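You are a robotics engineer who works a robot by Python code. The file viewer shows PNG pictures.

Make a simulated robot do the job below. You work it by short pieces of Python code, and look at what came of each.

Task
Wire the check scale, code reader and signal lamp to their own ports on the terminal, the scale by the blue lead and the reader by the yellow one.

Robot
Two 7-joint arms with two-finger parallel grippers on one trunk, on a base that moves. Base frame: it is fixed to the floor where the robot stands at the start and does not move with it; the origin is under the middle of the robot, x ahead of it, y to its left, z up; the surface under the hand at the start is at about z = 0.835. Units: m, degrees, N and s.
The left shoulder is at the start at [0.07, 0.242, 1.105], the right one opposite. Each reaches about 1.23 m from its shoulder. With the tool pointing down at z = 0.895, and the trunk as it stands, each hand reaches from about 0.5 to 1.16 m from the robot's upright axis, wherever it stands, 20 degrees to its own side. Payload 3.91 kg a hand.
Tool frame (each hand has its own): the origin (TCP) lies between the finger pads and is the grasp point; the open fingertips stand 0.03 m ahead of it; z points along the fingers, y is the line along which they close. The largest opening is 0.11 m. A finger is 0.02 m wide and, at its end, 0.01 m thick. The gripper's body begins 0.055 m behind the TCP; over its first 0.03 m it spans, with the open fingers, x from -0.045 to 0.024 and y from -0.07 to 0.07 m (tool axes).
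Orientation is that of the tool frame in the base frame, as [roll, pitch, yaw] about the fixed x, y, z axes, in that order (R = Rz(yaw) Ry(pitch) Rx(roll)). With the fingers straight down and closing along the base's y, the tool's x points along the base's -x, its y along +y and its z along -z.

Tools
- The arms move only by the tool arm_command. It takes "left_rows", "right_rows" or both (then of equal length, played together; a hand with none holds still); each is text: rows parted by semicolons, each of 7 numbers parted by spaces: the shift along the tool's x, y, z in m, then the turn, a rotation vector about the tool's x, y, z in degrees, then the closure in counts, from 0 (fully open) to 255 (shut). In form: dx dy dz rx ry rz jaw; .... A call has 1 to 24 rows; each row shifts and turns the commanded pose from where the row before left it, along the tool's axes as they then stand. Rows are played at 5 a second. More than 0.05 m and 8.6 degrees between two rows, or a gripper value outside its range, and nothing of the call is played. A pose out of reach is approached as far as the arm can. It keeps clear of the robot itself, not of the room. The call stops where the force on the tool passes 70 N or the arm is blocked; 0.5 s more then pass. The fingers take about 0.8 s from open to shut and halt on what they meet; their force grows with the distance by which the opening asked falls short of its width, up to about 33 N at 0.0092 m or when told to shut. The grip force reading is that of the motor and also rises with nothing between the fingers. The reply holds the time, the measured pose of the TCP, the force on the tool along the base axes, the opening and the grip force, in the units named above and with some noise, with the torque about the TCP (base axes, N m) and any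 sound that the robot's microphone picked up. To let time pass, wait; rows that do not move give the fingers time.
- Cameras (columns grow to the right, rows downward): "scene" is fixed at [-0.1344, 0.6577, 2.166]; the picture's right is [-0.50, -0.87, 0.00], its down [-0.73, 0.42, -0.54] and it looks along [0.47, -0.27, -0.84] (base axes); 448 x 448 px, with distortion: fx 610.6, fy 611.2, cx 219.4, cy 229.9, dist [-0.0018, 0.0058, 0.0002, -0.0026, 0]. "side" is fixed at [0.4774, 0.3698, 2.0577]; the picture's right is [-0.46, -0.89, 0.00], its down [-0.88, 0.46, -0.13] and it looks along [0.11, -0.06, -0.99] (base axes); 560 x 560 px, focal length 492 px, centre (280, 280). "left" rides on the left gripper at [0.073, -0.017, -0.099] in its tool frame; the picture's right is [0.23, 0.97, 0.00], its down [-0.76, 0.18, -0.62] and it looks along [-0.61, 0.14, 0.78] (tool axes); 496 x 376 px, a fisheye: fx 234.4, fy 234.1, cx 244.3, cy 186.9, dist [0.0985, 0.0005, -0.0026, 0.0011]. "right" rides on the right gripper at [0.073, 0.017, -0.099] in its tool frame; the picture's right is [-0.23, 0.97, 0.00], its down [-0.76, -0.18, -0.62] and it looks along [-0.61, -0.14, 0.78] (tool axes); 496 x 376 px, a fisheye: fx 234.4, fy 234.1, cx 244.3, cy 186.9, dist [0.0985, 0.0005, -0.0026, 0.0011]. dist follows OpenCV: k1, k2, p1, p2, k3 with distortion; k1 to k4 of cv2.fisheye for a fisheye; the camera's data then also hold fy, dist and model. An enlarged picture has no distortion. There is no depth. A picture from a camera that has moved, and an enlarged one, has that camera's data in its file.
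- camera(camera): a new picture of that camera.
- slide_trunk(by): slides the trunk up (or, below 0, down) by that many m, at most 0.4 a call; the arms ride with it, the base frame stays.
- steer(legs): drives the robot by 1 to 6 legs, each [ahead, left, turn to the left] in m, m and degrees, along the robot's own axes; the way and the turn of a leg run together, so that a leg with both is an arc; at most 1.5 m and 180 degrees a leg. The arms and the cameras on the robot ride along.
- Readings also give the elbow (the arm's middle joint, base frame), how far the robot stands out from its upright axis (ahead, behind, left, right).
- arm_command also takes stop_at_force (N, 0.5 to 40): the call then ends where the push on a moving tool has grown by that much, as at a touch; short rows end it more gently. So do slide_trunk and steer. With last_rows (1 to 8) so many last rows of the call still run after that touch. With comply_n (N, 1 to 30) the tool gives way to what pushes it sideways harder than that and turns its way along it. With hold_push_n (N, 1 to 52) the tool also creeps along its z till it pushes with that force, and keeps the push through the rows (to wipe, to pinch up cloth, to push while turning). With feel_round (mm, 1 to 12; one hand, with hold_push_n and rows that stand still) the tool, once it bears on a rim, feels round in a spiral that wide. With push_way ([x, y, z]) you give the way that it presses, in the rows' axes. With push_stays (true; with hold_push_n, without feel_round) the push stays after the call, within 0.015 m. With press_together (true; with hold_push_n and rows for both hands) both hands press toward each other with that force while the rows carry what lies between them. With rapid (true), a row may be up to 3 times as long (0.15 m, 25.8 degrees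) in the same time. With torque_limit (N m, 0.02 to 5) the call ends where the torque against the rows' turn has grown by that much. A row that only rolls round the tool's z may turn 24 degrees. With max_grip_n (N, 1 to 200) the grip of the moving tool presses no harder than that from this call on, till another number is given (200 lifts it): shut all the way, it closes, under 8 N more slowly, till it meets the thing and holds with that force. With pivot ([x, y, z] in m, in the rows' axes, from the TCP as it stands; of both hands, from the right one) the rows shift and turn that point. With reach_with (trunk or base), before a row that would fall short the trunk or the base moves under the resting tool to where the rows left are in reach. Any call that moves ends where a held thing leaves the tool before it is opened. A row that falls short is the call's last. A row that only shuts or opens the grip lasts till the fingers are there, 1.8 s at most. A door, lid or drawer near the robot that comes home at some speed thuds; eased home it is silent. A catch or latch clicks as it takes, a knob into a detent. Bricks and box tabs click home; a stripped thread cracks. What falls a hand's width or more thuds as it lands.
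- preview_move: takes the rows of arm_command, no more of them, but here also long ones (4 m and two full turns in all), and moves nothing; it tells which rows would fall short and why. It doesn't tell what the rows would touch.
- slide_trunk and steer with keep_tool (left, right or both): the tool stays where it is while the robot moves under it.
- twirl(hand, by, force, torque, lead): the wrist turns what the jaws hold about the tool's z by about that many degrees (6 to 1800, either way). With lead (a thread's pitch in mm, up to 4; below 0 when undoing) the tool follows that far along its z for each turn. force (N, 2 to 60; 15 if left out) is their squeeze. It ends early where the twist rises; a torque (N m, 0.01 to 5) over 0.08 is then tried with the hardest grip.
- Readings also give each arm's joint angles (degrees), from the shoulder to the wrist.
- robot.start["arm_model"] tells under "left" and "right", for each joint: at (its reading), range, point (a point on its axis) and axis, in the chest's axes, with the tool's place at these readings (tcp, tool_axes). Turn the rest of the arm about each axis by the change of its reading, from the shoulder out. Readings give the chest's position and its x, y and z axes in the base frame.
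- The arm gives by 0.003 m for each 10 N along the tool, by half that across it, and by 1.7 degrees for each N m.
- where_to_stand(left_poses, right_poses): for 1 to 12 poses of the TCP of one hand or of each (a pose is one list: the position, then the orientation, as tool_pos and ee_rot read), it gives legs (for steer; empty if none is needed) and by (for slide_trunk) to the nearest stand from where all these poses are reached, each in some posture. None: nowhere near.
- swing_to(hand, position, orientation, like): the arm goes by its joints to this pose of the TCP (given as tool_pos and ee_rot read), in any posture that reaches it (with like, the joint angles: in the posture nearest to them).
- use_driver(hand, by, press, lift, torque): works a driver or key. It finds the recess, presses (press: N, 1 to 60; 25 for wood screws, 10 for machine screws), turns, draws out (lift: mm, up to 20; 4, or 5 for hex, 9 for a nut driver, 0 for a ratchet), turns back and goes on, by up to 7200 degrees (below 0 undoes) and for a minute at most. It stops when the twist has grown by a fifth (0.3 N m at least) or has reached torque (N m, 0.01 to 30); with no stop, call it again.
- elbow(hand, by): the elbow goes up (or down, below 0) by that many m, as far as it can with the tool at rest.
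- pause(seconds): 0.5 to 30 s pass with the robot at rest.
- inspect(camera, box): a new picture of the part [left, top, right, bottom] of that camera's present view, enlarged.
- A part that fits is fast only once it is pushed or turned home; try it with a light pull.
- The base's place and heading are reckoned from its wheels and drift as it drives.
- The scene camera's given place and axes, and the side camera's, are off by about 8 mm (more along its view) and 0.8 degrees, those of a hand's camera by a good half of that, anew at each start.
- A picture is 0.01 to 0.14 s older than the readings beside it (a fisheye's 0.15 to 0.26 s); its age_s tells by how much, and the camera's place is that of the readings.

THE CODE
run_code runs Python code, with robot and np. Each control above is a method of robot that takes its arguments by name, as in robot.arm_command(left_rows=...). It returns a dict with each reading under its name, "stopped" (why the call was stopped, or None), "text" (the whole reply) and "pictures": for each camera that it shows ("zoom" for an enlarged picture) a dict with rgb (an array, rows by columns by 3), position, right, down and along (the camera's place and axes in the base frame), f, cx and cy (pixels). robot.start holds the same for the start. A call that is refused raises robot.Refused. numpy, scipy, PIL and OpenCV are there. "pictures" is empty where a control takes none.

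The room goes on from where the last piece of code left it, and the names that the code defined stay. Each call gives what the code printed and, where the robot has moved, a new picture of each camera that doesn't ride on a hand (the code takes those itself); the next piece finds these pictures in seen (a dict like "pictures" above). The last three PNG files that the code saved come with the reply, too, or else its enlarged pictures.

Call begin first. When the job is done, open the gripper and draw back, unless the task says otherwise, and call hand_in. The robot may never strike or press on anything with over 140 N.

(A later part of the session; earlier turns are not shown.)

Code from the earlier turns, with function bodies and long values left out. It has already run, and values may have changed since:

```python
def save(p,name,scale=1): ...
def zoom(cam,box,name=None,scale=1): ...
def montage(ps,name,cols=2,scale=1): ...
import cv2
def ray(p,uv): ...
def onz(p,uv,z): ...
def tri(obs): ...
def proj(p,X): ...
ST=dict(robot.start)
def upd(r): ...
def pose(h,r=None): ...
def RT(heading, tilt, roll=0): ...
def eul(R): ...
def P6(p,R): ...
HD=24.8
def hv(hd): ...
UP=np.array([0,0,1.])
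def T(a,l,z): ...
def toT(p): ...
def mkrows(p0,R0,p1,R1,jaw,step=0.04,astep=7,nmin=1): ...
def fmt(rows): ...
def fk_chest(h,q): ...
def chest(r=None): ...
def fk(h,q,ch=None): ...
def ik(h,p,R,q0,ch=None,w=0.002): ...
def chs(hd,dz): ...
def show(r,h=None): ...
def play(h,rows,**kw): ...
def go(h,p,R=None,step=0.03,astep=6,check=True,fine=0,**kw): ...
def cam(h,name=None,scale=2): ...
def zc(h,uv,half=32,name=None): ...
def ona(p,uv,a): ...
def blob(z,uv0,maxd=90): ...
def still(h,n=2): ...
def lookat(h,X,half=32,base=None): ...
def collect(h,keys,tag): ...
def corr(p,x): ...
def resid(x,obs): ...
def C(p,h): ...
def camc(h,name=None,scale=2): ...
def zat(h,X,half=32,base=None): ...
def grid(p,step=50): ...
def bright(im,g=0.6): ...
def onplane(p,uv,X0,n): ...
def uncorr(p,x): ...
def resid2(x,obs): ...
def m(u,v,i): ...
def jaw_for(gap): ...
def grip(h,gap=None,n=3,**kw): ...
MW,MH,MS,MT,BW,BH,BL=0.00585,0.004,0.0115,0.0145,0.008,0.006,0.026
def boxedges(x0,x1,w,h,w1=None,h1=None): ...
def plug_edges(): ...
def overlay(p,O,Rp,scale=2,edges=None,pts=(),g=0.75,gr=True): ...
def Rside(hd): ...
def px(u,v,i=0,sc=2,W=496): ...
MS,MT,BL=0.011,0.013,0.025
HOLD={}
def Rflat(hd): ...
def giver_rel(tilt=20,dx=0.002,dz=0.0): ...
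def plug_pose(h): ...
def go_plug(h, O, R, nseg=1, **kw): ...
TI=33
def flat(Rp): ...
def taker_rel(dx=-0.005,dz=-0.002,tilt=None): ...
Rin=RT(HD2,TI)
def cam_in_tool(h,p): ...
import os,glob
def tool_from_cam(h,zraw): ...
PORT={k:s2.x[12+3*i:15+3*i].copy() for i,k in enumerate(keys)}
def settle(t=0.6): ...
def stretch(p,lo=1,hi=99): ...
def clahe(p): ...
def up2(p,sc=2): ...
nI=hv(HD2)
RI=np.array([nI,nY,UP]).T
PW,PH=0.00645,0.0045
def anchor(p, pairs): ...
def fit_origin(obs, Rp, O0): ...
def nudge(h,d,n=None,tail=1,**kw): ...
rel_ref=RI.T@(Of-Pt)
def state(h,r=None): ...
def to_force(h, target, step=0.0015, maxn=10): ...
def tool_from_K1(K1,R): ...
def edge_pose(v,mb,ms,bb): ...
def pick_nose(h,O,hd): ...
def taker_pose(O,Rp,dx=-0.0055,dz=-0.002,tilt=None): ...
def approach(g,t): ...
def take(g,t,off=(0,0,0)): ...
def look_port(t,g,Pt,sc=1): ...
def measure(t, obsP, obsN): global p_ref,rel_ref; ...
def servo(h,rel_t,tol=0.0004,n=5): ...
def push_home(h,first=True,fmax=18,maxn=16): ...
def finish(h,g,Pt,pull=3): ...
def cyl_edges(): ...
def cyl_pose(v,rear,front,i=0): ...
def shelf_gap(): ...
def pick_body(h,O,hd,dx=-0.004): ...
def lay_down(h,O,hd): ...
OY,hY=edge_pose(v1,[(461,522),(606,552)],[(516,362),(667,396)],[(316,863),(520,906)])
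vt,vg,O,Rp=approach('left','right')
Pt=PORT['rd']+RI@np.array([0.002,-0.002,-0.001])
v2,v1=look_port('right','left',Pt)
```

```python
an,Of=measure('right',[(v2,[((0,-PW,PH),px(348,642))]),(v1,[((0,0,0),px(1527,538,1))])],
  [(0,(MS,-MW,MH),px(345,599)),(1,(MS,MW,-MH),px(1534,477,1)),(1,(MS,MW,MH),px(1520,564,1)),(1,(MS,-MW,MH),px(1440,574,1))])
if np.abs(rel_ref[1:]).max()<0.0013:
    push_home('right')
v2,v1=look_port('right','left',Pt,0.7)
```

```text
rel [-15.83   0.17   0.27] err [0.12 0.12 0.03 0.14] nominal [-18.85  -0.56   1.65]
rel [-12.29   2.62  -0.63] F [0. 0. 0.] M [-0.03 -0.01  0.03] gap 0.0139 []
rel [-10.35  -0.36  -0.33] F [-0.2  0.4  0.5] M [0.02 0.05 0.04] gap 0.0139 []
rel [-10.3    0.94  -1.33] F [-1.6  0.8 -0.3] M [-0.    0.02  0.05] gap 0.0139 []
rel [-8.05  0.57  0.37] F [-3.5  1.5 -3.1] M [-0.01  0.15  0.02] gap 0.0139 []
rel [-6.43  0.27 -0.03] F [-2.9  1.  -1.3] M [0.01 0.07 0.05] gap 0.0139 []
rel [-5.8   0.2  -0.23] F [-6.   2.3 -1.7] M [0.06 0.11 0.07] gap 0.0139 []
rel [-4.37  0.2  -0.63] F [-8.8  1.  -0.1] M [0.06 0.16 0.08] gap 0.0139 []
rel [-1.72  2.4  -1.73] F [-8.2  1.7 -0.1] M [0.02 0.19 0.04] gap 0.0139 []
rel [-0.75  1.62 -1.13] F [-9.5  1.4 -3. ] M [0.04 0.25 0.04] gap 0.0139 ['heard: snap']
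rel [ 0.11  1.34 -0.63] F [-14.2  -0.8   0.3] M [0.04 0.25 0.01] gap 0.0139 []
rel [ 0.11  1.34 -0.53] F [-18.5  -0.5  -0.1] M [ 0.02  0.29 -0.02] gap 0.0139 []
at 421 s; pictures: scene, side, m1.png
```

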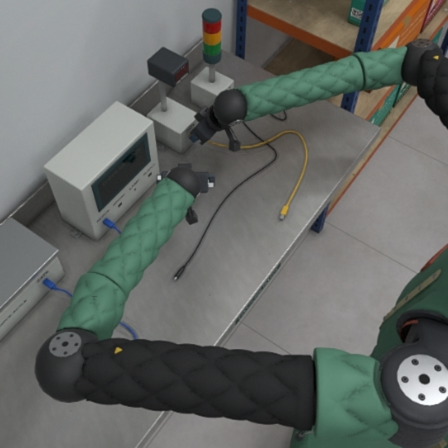

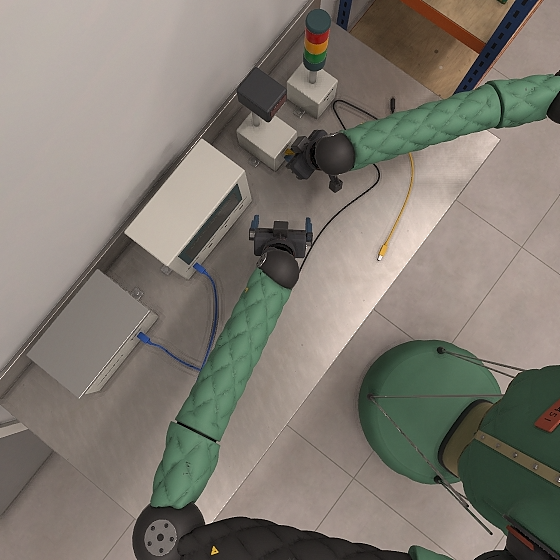

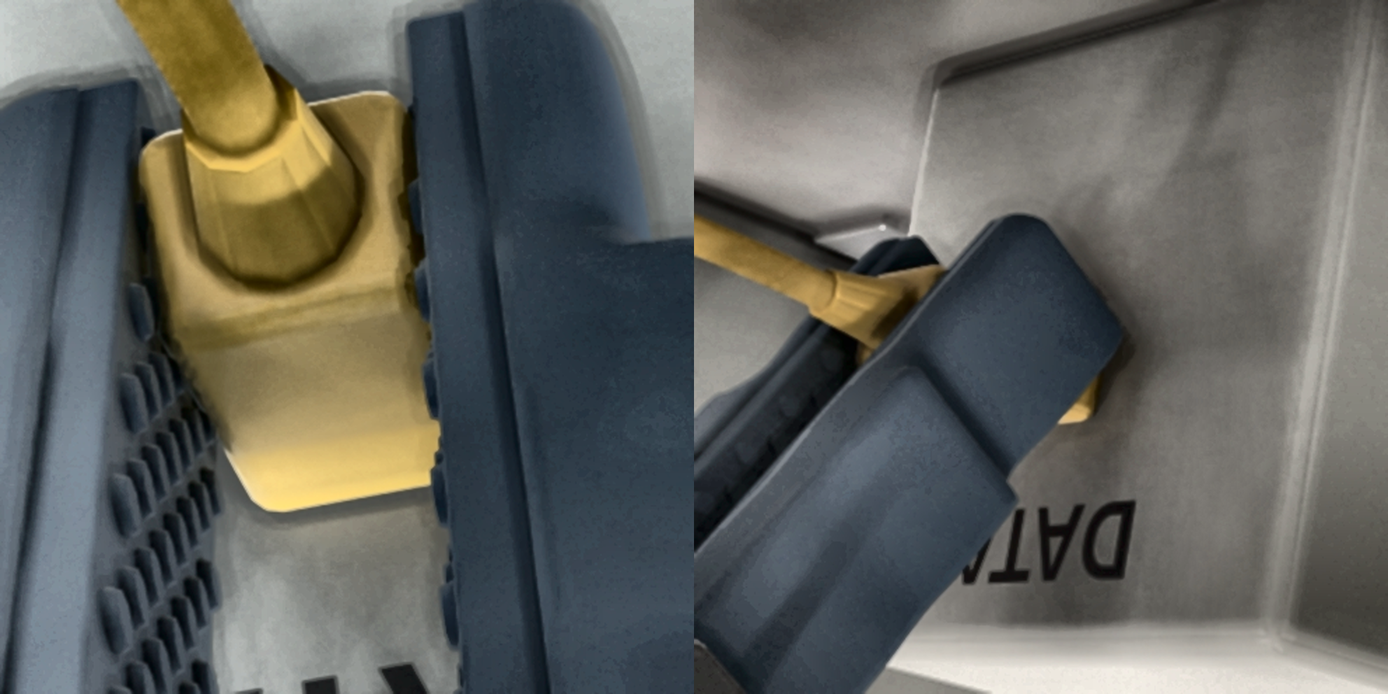

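```python
finish('right','left',Pt)
os.replace('m1.png','m2.png')
go('right',T(0.68,-0.34,1.06),RT(100,32)); shelf_gap()
OY=np.array([0.5665,0.0575,0.8416]); hY=126
go('left',T(0.64,-0.08,1.0),RT(-45,25))
grip('left',0.026)
Rg=RT(hY-180,20)
go('left',tool_from_K1(OY+hv(hY)*0.03+UP*0.10,Rg),Rg)
r=go('left',tool_from_K1(OY+hv(hY)*0.012+UP*0.04,Rg),Rg); settle(); show(ST)
v1=zat('left',OY,32); v2=zat('right',OY,24)
montage([overlay(v1,OY,Rside(hY)),overlay(v2,OY,Rside(hY))],'m1.png')
```

```text
rel [ 0.11  1.34 -0.53] F [-16.    1.6  -1.4] M [0.02 0.23 0.04] gap 0.0139 []
rel [ 0.07  1.25 -0.63] F [-10.3   1.7  -0.2] M [0.03 0.19 0.06] gap 0.0139 []
rel [ 0.07  1.25 -0.73] F [-6.9  2.4 -0.2] M [0.03 0.06 0.04] gap 0.0139 []
rel [-0.02  1.29 -0.93] F [ 0.7  1.8 -1.2] M [ 0.03 -0.    0.04] gap 0.0139 []
rel [-0.16  1.24 -0.93] F [ 6.   2.  -2.9] M [ 0.05 -0.02  0.06] gap 0.0139 []
rel [-0.16  1.24 -0.93] F [ 1.9  3.9 -1.2] M [ 0.06 -0.02  0.1 ] gap 0.0139 []
rel [-0.07  1.2  -0.83] F [-3.6  3.1 -0.5] M [ 0.06 -0.01  0.07] gap 0.0139 []
rel [ 0.03  1.16 -0.63] F [-8.7  3.1 -2.2] M [0.04 0.16 0.11] gap 0.0139 []
rel [ 0.07  1.25 -0.53] F [-15.1   1.8  -0.3] M [0.04 0.27 0.11] gap 0.0139 []
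rel [ 0.07  1.25 -0.53] F [-8.9  1.3 -3.6] M [0.02 0.22 0.05] gap 0.0139 []
rel [ 0.07  1.25 -0.63] F [-6.5  2.  -3.3] M [0.04 0.18 0.07] gap 0.0139 []
rel [-0.02  1.29 -0.73] F [ 0.4  2.8 -3.9] M [0.02 0.08 0.08] gap 0.0139 []
rel [0.53 2.25 0.17] F [ 0.5 -0.4  0.1] M [ 0.02  0.02 -0.02] gap 0.0276 []
elbow [ 0.254 -0.749  1.204] axis-to-shelf 0.155
left T [ 0.532  -0.1542  0.9066] rot [179.9, 20.0, 126.1] F [-0.9, 0.0, 0.6] M [-0.01, -0.02, 0.0] gap 0.0256 0.2 q [90.1, 18.8, -110.4, 121.6, 67.9, -55.0, 30.8]
right T [ 0.6811 -0.3409  1.0612] rot [179.8, 31.8, -79.7] F [-0.3, -0.5, 0.5] M [0.0, -0.01, 0.0] gap 0.0276 0.1 q [68.9, 72.1, -68.6, 117.0, 102.4, -67.2, -35.4]
at 444 s; pictures: scene, side, m2.png, m1.png
```

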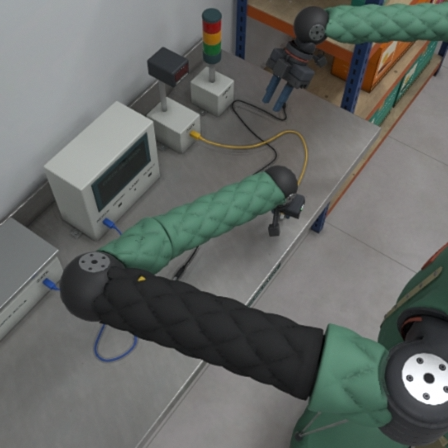

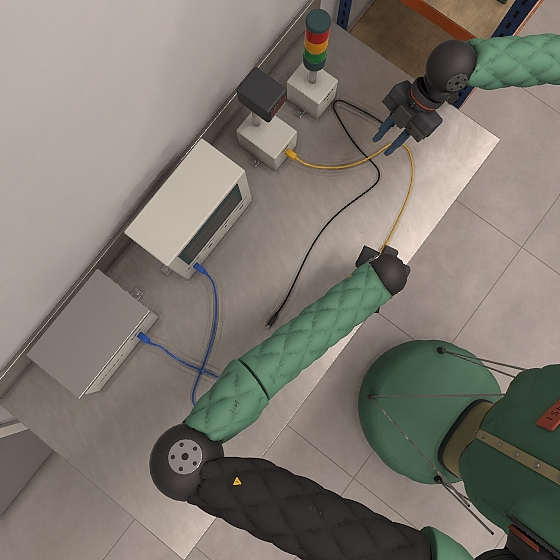

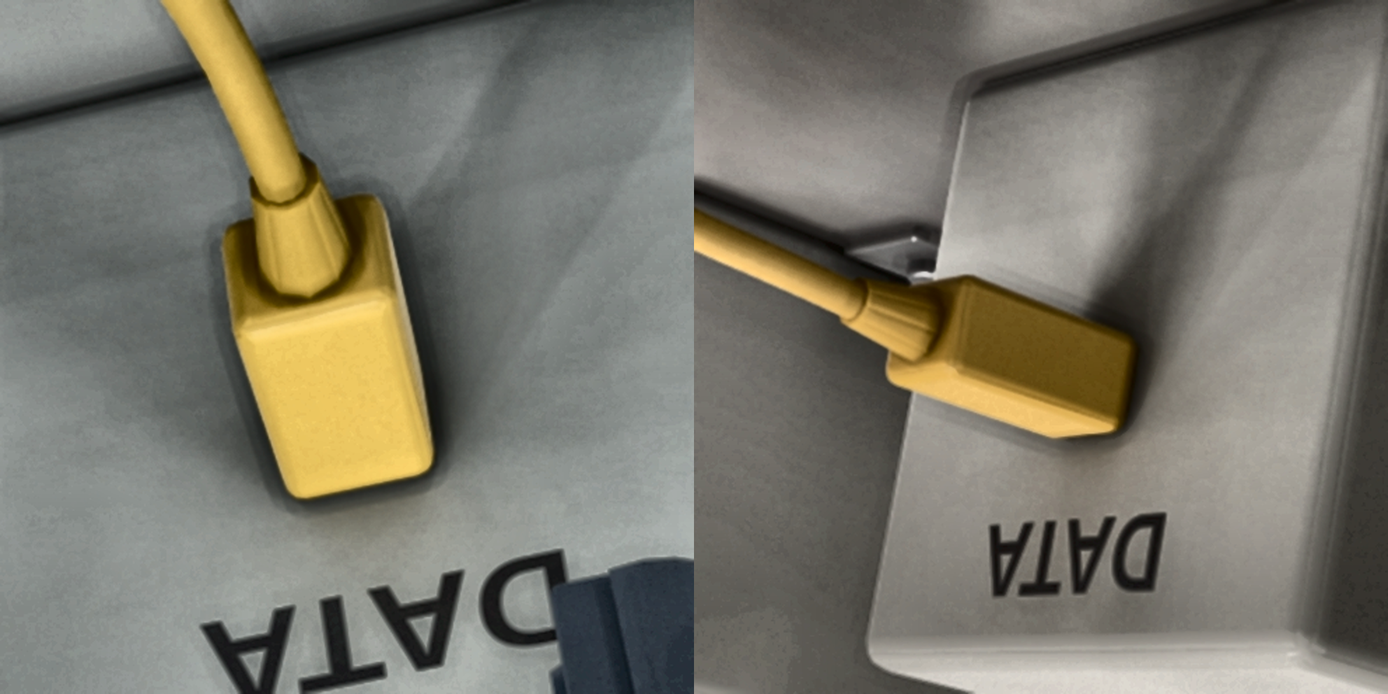

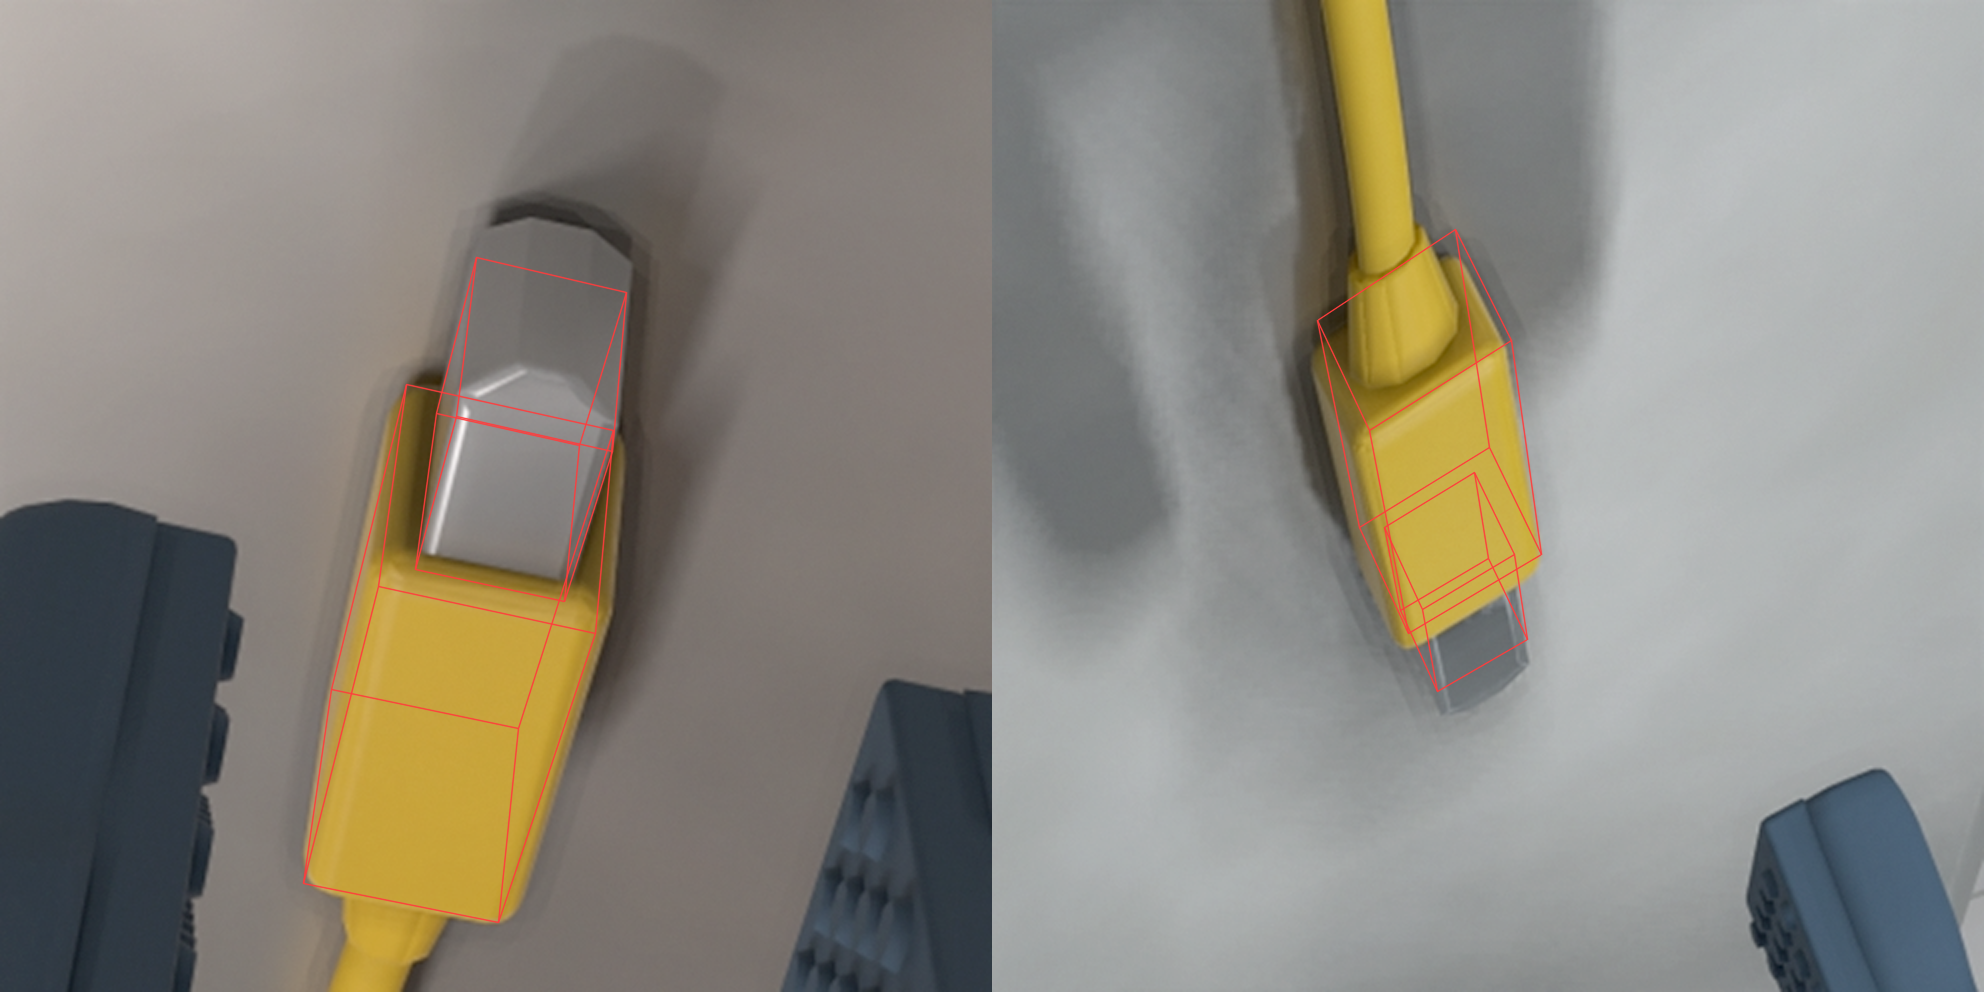

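```python
OY,hY=edge_pose(v1,[(423,553),(570,582)],[(463,398),(616,428)],[(306,884),(512,924)])
pick_nose('left',OY+hv(hY)*0.0017,hY)
assert 0.005<ST['left_finger_gap']<0.009
HOLD['left']=giver_rel(dx=0.0022,dz=0.0)
O,Rp=plug_pose('left')
go_plug('left',np.array([O[0]+0.02,O[1]+0.005,0.95]),RT(-60,20))
r=go_plug('left',T(0.66,-0.12,0.955),RT(-65,20,90)); settle(); show(ST)
vt,vg,O,Rp=approach('left','right'); shelf_gap()
```

```text
O [0.5658 0.0587 0.8416] hd 126.81200599581558 nose 0.011006223580372454 width 0.007843525517685555
STOPPED stopped in row 6 (left hand): the force on the tool changed by as much as was asked; the commanded pose now lies on the row's line, as far along as the tool got
K1 [0.5629 0.0622 0.8414] want [0.5632 0.062  0.8405] K2 [0.5522 0.0764 0.8349]
left T [ 0.5342 -0.1611  0.8667] rot [-179.9, 19.8, 126.6] F [-0.4, 0.8, 3.7] M [0.04, 0.0, 0.01] gap 0.0066 33.1 q [87.1, 17.5, -112.0, 119.1, 64.6, -54.2, 31.4]
left T [ 0.5341 -0.1616  0.8951] rot [179.9, 20.2, 127.0] F [0.4, -0.1, -0.2] M [0.03, -0.01, -0.02] gap 0.0066 32.8 q [88.7, 18.2, -110.2, 120.6, 66.4, -55.3, 31.8]
left T [ 0.6352 -0.0987  0.9563] rot [89.7, -0.1, 95.0] F [0.4, -0.1, -1.3] M [0.01, 0.02, -0.02] gap 0.0066 32.7 q [88.6, 17.0, -127.6, 124.5, -23.3, -94.7, 29.5]
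right T [ 0.6811 -0.3406  1.0613] rot [179.8, 31.8, -79.7] F [-0.5, 0.5, -0.9] M [-0.04, 0.0, 0.01] gap 0.0276 0.1 q [69.3, 72.1, -68.7, 117.0, 102.7, -67.4, -35.4]
left T [ 0.635  -0.0978  0.9554] rot [89.7, -0.1, 95.0] F [0.3, -0.4, -0.2] M [0.02, 0.03, 0.01] gap 0.0066 33.1 q [88.4, 16.8, -127.8, 124.2, -23.4, -94.8, 29.6]
right T [ 0.6606 -0.1675  0.9988] rot [-179.9, 33.3, -64.8] F [-0.8, 0.3, -0.7] M [0.03, 0.0, 0.04] gap 0.0357 0.0 q [66.1, 57.3, -72.3, 119.5, 95.1, -65.2, -34.1]
elbow [ 0.368 -0.681  1.141] axis-to-shelf 0.185
at 466 s; pictures: scene, side, m1.png, z.png
```

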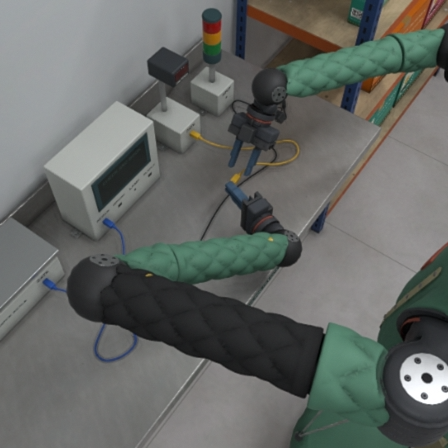

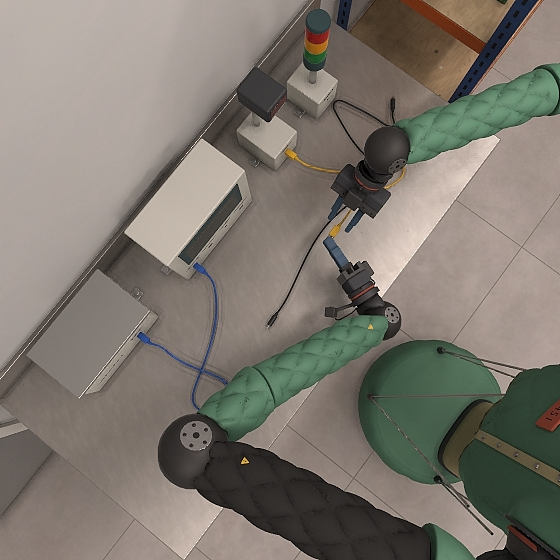

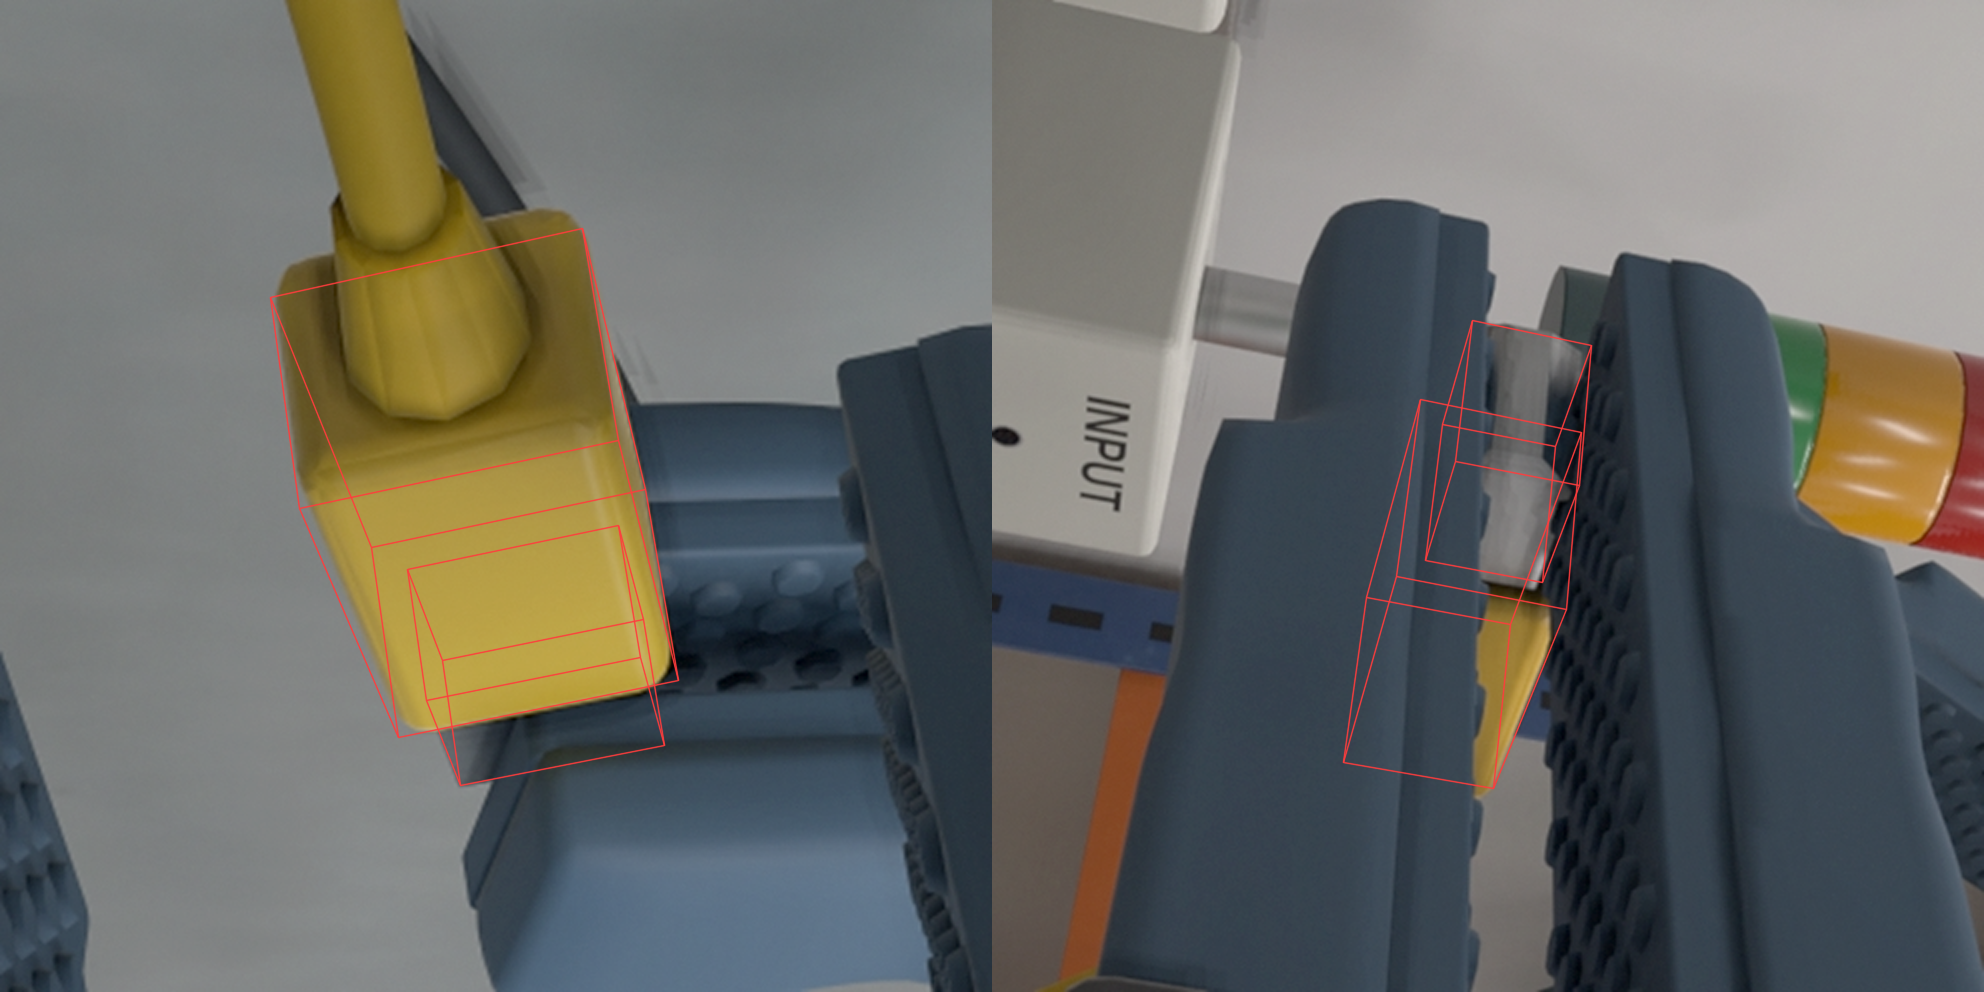

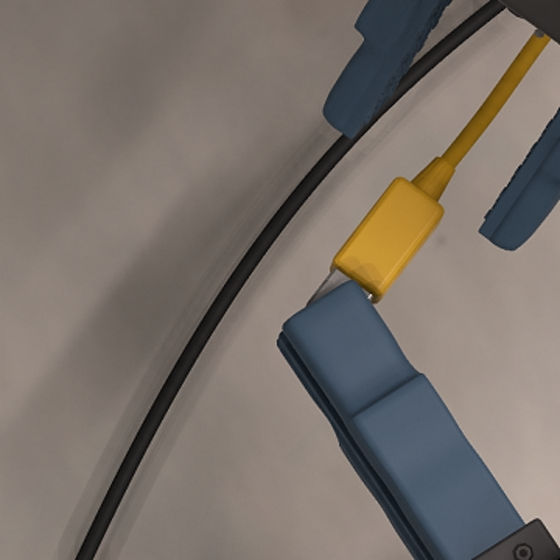

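```python
take('left','right',(0,0.0001,-0.0006))
go('left',T(0.63,0.15,1.03),RT(HD-70,35,30))
go('left',T(0.76,0.11,0.95),RT(HD-56,42))
Pt=PORT['tR']+RI@np.array([0.002,-0.002,0.0])
go_plug('right',T(0.74,-0.085,0.94),RT(65,TI)); shelf_gap()
go_plug('right',Pt-nI*0.06+UP*0.01,Rin); shelf_gap()
go_plug('right',Pt-nI*0.022,Rin,step=0.008); settle(); show(ST)
v2,v1=look_port('right','left',Pt)
```

```text
right T [ 0.6597 -0.1476  0.9731] rot [-179.4, 32.7, -64.6] F [-0.3, -0.1, 1.1] M [-0.01, -0.01, -0.02] gap 0.0357 0.2 q [64.8, 55.2, -73.5, 119.3, 91.4, -64.1, -32.5]
left T [ 0.635  -0.0976  0.9552] rot [89.8, -0.1, 95.1] F [-1.1, 2.2, -0.9] M [0.0, 0.01, 0.01] gap 0.0066 32.9 q [88.4, 16.8, -127.7, 124.2, -23.4, -94.9, 29.6]
right T [ 0.6598 -0.1479  0.973 ] rot [-179.5, 32.9, -64.6] F [0.9, -1.4, -0.1] M [-0.01, 0.02, 0.02] gap 0.0138 32.7 q [64.7, 55.3, -73.4, 119.2, 91.6, -64.1, -32.6]
elbow [ 0.416 -0.624  1.091] axis-to-shelf 0.186
elbow [ 0.48  -0.519  1.035] axis-to-shelf 0.198
left T [0.76   0.1107 0.9529] rot [179.9, 42.3, 149.0] F [0.6, 0.1, -0.4] M [-0.02, -0.03, -0.03] gap 0.1098 0.1 q [97.0, 48.4, -117.1, 114.4, 68.8, -27.2, 21.9]
right T [ 0.8308 -0.061   0.9033] rot [-179.9, 32.9, -155.5] F [0.7, 0.8, 0.4] M [0.03, 0.02, 0.02] gap 0.0137 33.0 q [60.7, 32.5, -73.2, 104.2, 35.5, -82.5, 67.3]
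at 488 s; pictures: scene, side, m2.png, m1.png
```

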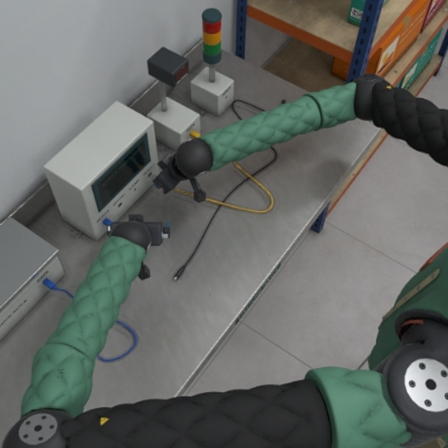

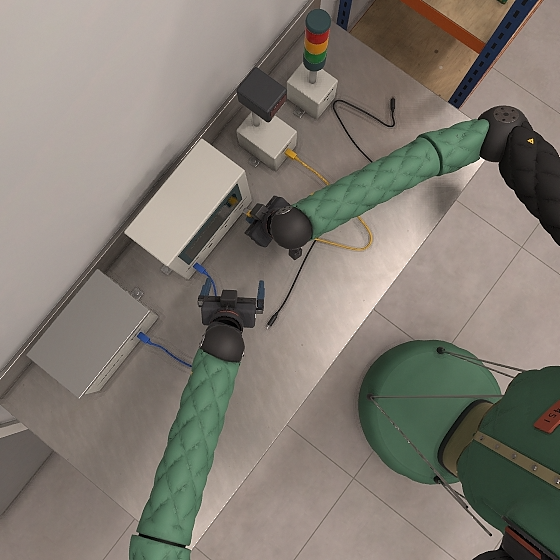

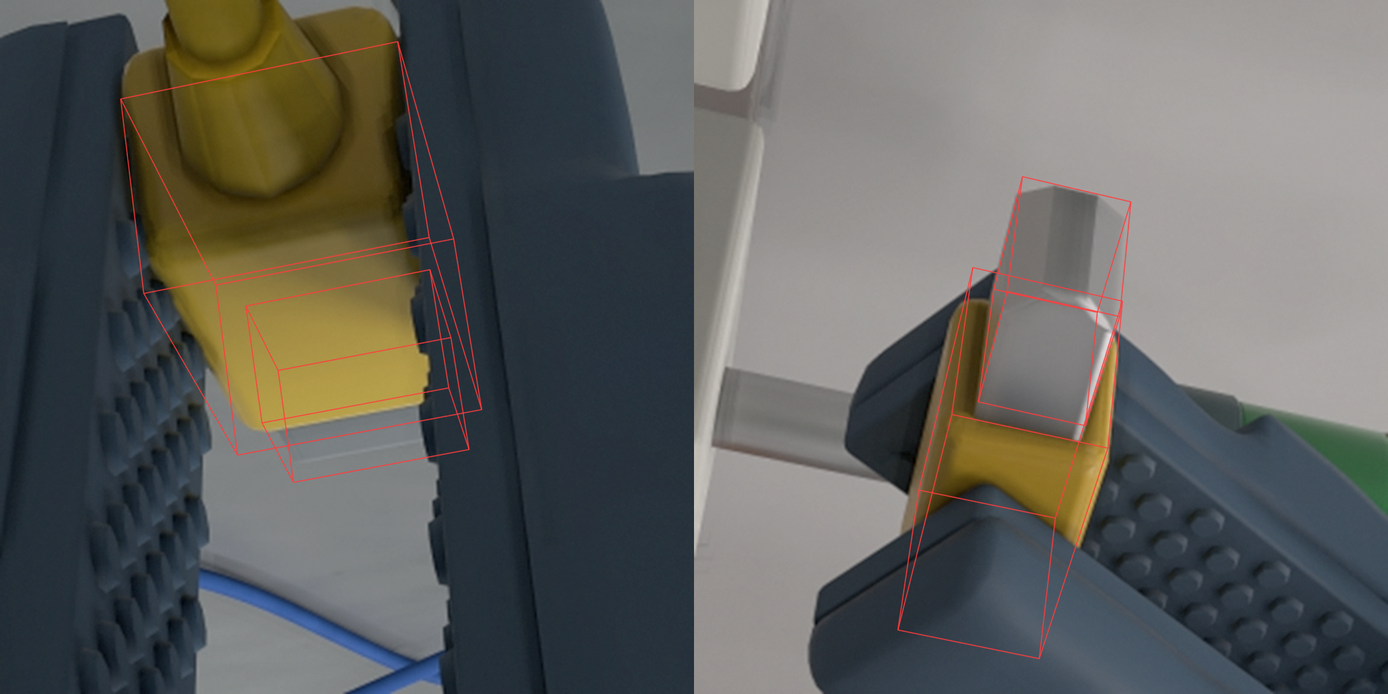

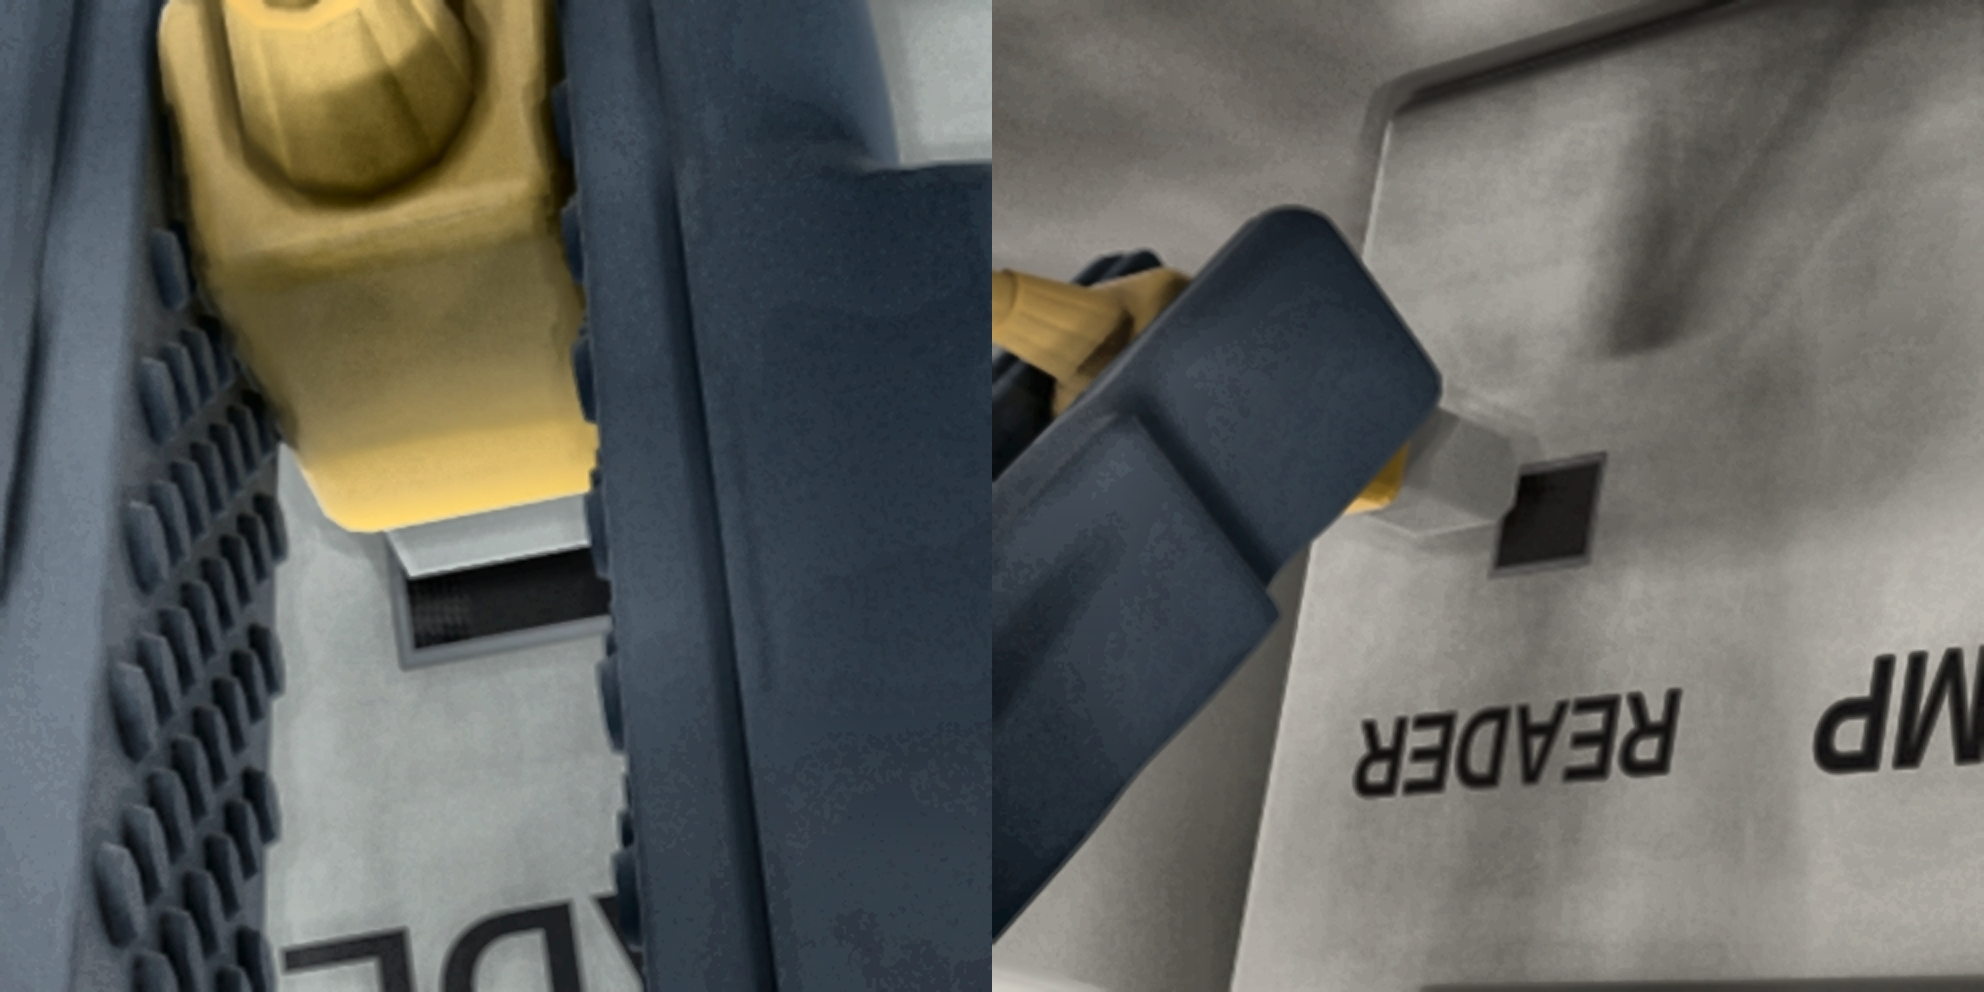

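```python
an,Of=measure('right',[(v2,[((0,-PW,PH),px(415,652))]),(v1,[((0,-PW,PH),px(1497,568,1)),((0,PW,PH),px(1586,556,1)),((0,PW,-PH),px(1599,461,1))])],
  [(0,(MS,-MW,MH),px(409,578)),(1,(MS,MW,-MH),px(1511,439,1)),(1,(MS,MW,MH),px(1497,523,1)),(1,(MS,-MW,MH),px(1423,534,1))])
if np.abs(rel_ref[1:]).max()<0.0013:
    push_home('right',maxn=18)
    v2,v1=look_port('right','left',Pt,0.7)
```

```text
rel [-21.5    1.     0.77] err [0.03 0.29 0.21 0.47] nominal [-22.84   1.38   0.33]
rel [-20.     0.2    1.17] F [-0.4 -0.2  0. ] M [ 0.    0.01 -0.02] gap 0.0137 []
rel [-17.25  -0.51   0.17] F [ 0.1  0.4 -0.4] M [-0.01 -0.03  0.04] gap 0.0137 []
rel [-16.9   -0.23  -0.03] F [-0.9  0.3 -0.3] M [0.03 0.01 0.03] gap 0.0137 []
rel [-12.89  -0.85   2.17] F [ 0.8 -0.6 -0.2] M [-0.04 -0.04  0.03] gap 0.0137 []
rel [-11.5   -1.16  -0.23] F [-0.4  0.2  0.1] M [ 0.01 -0.    0.  ] gap 0.0137 []
rel [-9.84  0.28 -0.33] F [-0.2  0.6  0.7] M [0.01 0.   0.01] gap 0.0137 []
rel [-9.8   1.58  1.27] F [-3.3  0.4 -0.8] M [0.01 0.09 0.05] gap 0.0137 []
rel [-6.87  1.01  1.07] F [-3.5 -1.1  0.6] M [-0.01 -0.   -0.05] gap 0.0137 []
rel [-5.81 -0.03  0.27] F [-5.1 -2.1 -1.6] M [-0.03  0.16 -0.07] gap 0.0137 []
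rel [-5.23  0.04  0.07] F [-7.4 -0.3  0.8] M [ 0.01  0.12 -0.03] gap 0.0137 []
rel [-3.37  0.73  0.67] F [-10.9  -2.8   1.3] M [-0.07  0.18 -0.09] gap 0.0137 []
rel [-2.27  1.21  0.07] F [-9.7 -0.6 -0.5] M [-0.01  0.21 -0.02] gap 0.0137 []
rel [ 0.51 -0.17  0.27] F [-10.5  -0.7   1.3] M [-0.04  0.13  0.  ] gap 0.0137 ['heard: snap']
rel [ 0.73 -0.16  0.37] F [-14.   -1.4  -1.9] M [-0.03  0.27 -0.04] gap 0.0137 []
rel [ 0.77 -0.07  0.57] F [-20.5  -2.9  -1.5] M [-0.05  0.39 -0.1 ] gap 0.0137 []
at 504 s; pictures: scene, side, m1.png
```

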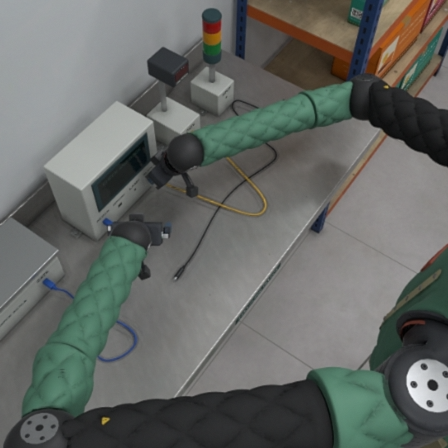

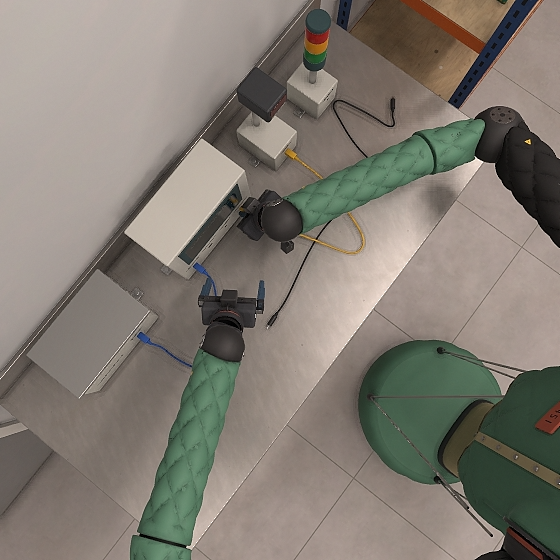

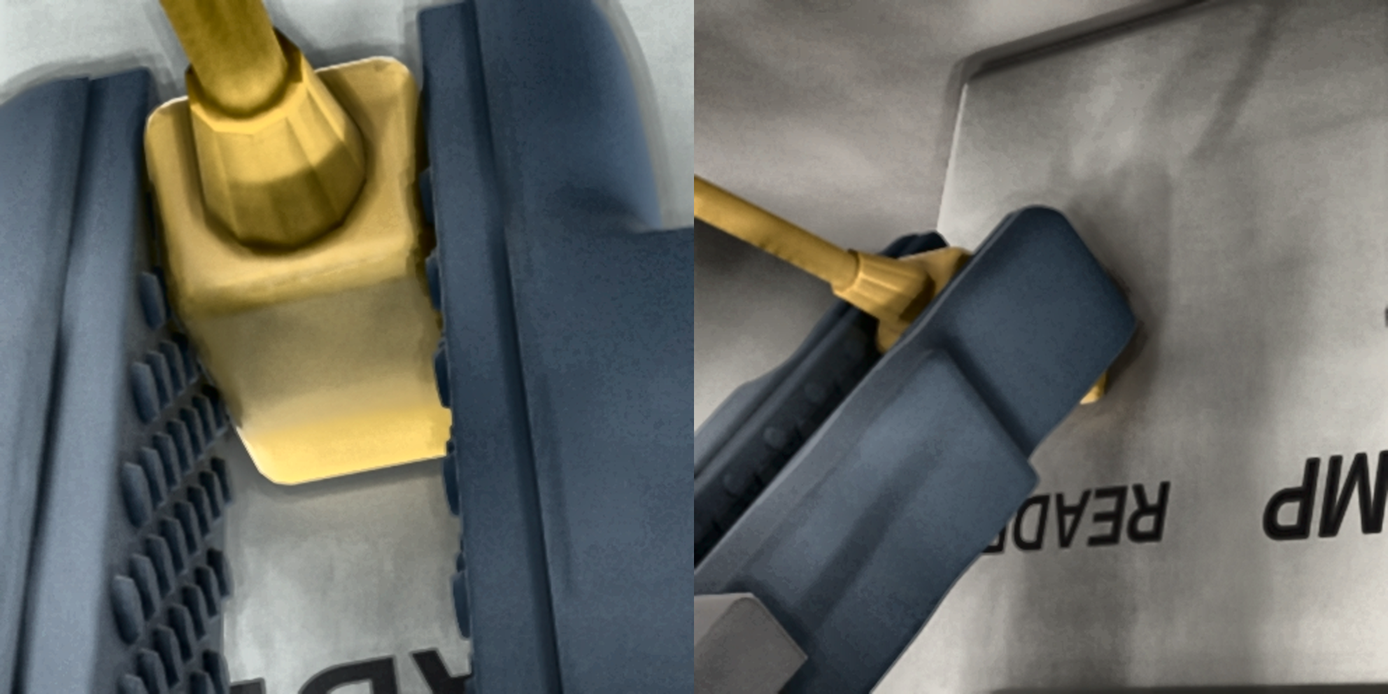

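```python
finish('right','left',Pt)
os.replace('m1.png','m2.png')
go('right',T(0.70,-0.20,1.02),RT(10,TI)); shelf_gap()
r=upd(robot.elbow(hand='right',by=0.06)); shelf_gap()
go('left',T(0.70,0.12,1.03),RT(HD-56,35))
OK1=T(0.755,-0.535,0.840); hK=-35; Rk=RT(hK,TI)
go('right',tool_from_K1(OK1+UP*0.12-hv(hK)*0.04,Rk),Rk); shelf_gap()
go('right',tool_from_K1(OK1+UP*0.045-hv(hK)*0.02,Rk),Rk); settle(); shelf_gap()
v1=zat('right',OK1-hv(hK)*0.008,32)
montage([overlay(v1,None,None,pts=[OK1],g=0.6),cv2.resize(cam('right')['rgb'],None,fx=2,fy=2)],'m1.png')
```

```text
rel [ 0.77 -0.07  0.47] F [-18.8  -2.6   0.8] M [-0.05  0.28 -0.06] gap 0.0137 []
rel [ 0.68 -0.03  0.27] F [-12.7  -2.    0.3] M [-0.06  0.19 -0.09] gap 0.0137 []
rel [ 0.68 -0.03  0.27] F [-6.2 -1.9 -1.7] M [-0.02  0.1  -0.09] gap 0.0137 []
rel [ 0.6  -0.21  0.07] F [-2.8 -0.1  0.5] M [ 0.01  0.05 -0.02] gap 0.0137 []
rel [ 0.42 -0.13 -0.13] F [2.9 0.  1.6] M [ 0.02 -0.12 -0.01] gap 0.0137 []
rel [ 0.38 -0.22 -0.23] F [6.6 0.9 1.1] M [ 0.01 -0.18  0.02] gap 0.0137 []
rel [ 0.38 -0.22 -0.23] F [ 6.7 -0.4  0.6] M [ 0.05 -0.15  0.  ] gap 0.0137 []
rel [ 0.42 -0.13 -0.03] F [-0.5 -0.6  1.8] M [ 0.01 -0.06  0.  ] gap 0.0137 []
rel [ 0.51 -0.17  0.07] F [-5.3 -0.8  1.6] M [ 0.01 -0.   -0.03] gap 0.0137 []
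rel [ 0.55 -0.08  0.17] F [-8.9 -0.7  1. ] M [ 0.01  0.09 -0.01] gap 0.0137 []
rel [ 0.64 -0.12  0.27] F [-14.   -0.8   1. ] M [-0.03  0.11 -0.04] gap 0.0137 []
rel [ 0.64 -0.12  0.17] F [-9.9 -0.7  2.2] M [-0.07  0.11 -0.04] gap 0.0137 []
rel [ 0.55 -0.08  0.07] F [-4.5 -1.7  1.7] M [ 0.01  0.03 -0.04] gap 0.0137 []
rel [ 0.33 -0.31  1.57] F [ 0.9 -0.1 -0.6] M [-0.   -0.01 -0.03] gap 0.0276 []
elbow [ 0.406 -0.629  1.088] axis-to-shelf 0.195
elbow [ 0.415 -0.642  1.14 ] axis-to-shelf 0.183
elbow [ 0.289 -0.729  1.162] axis-to-shelf 0.165
elbow [ 0.292 -0.723  1.143] axis-to-shelf 0.158
at 528 s; pictures: scene, side, m2.png, m1.png
```

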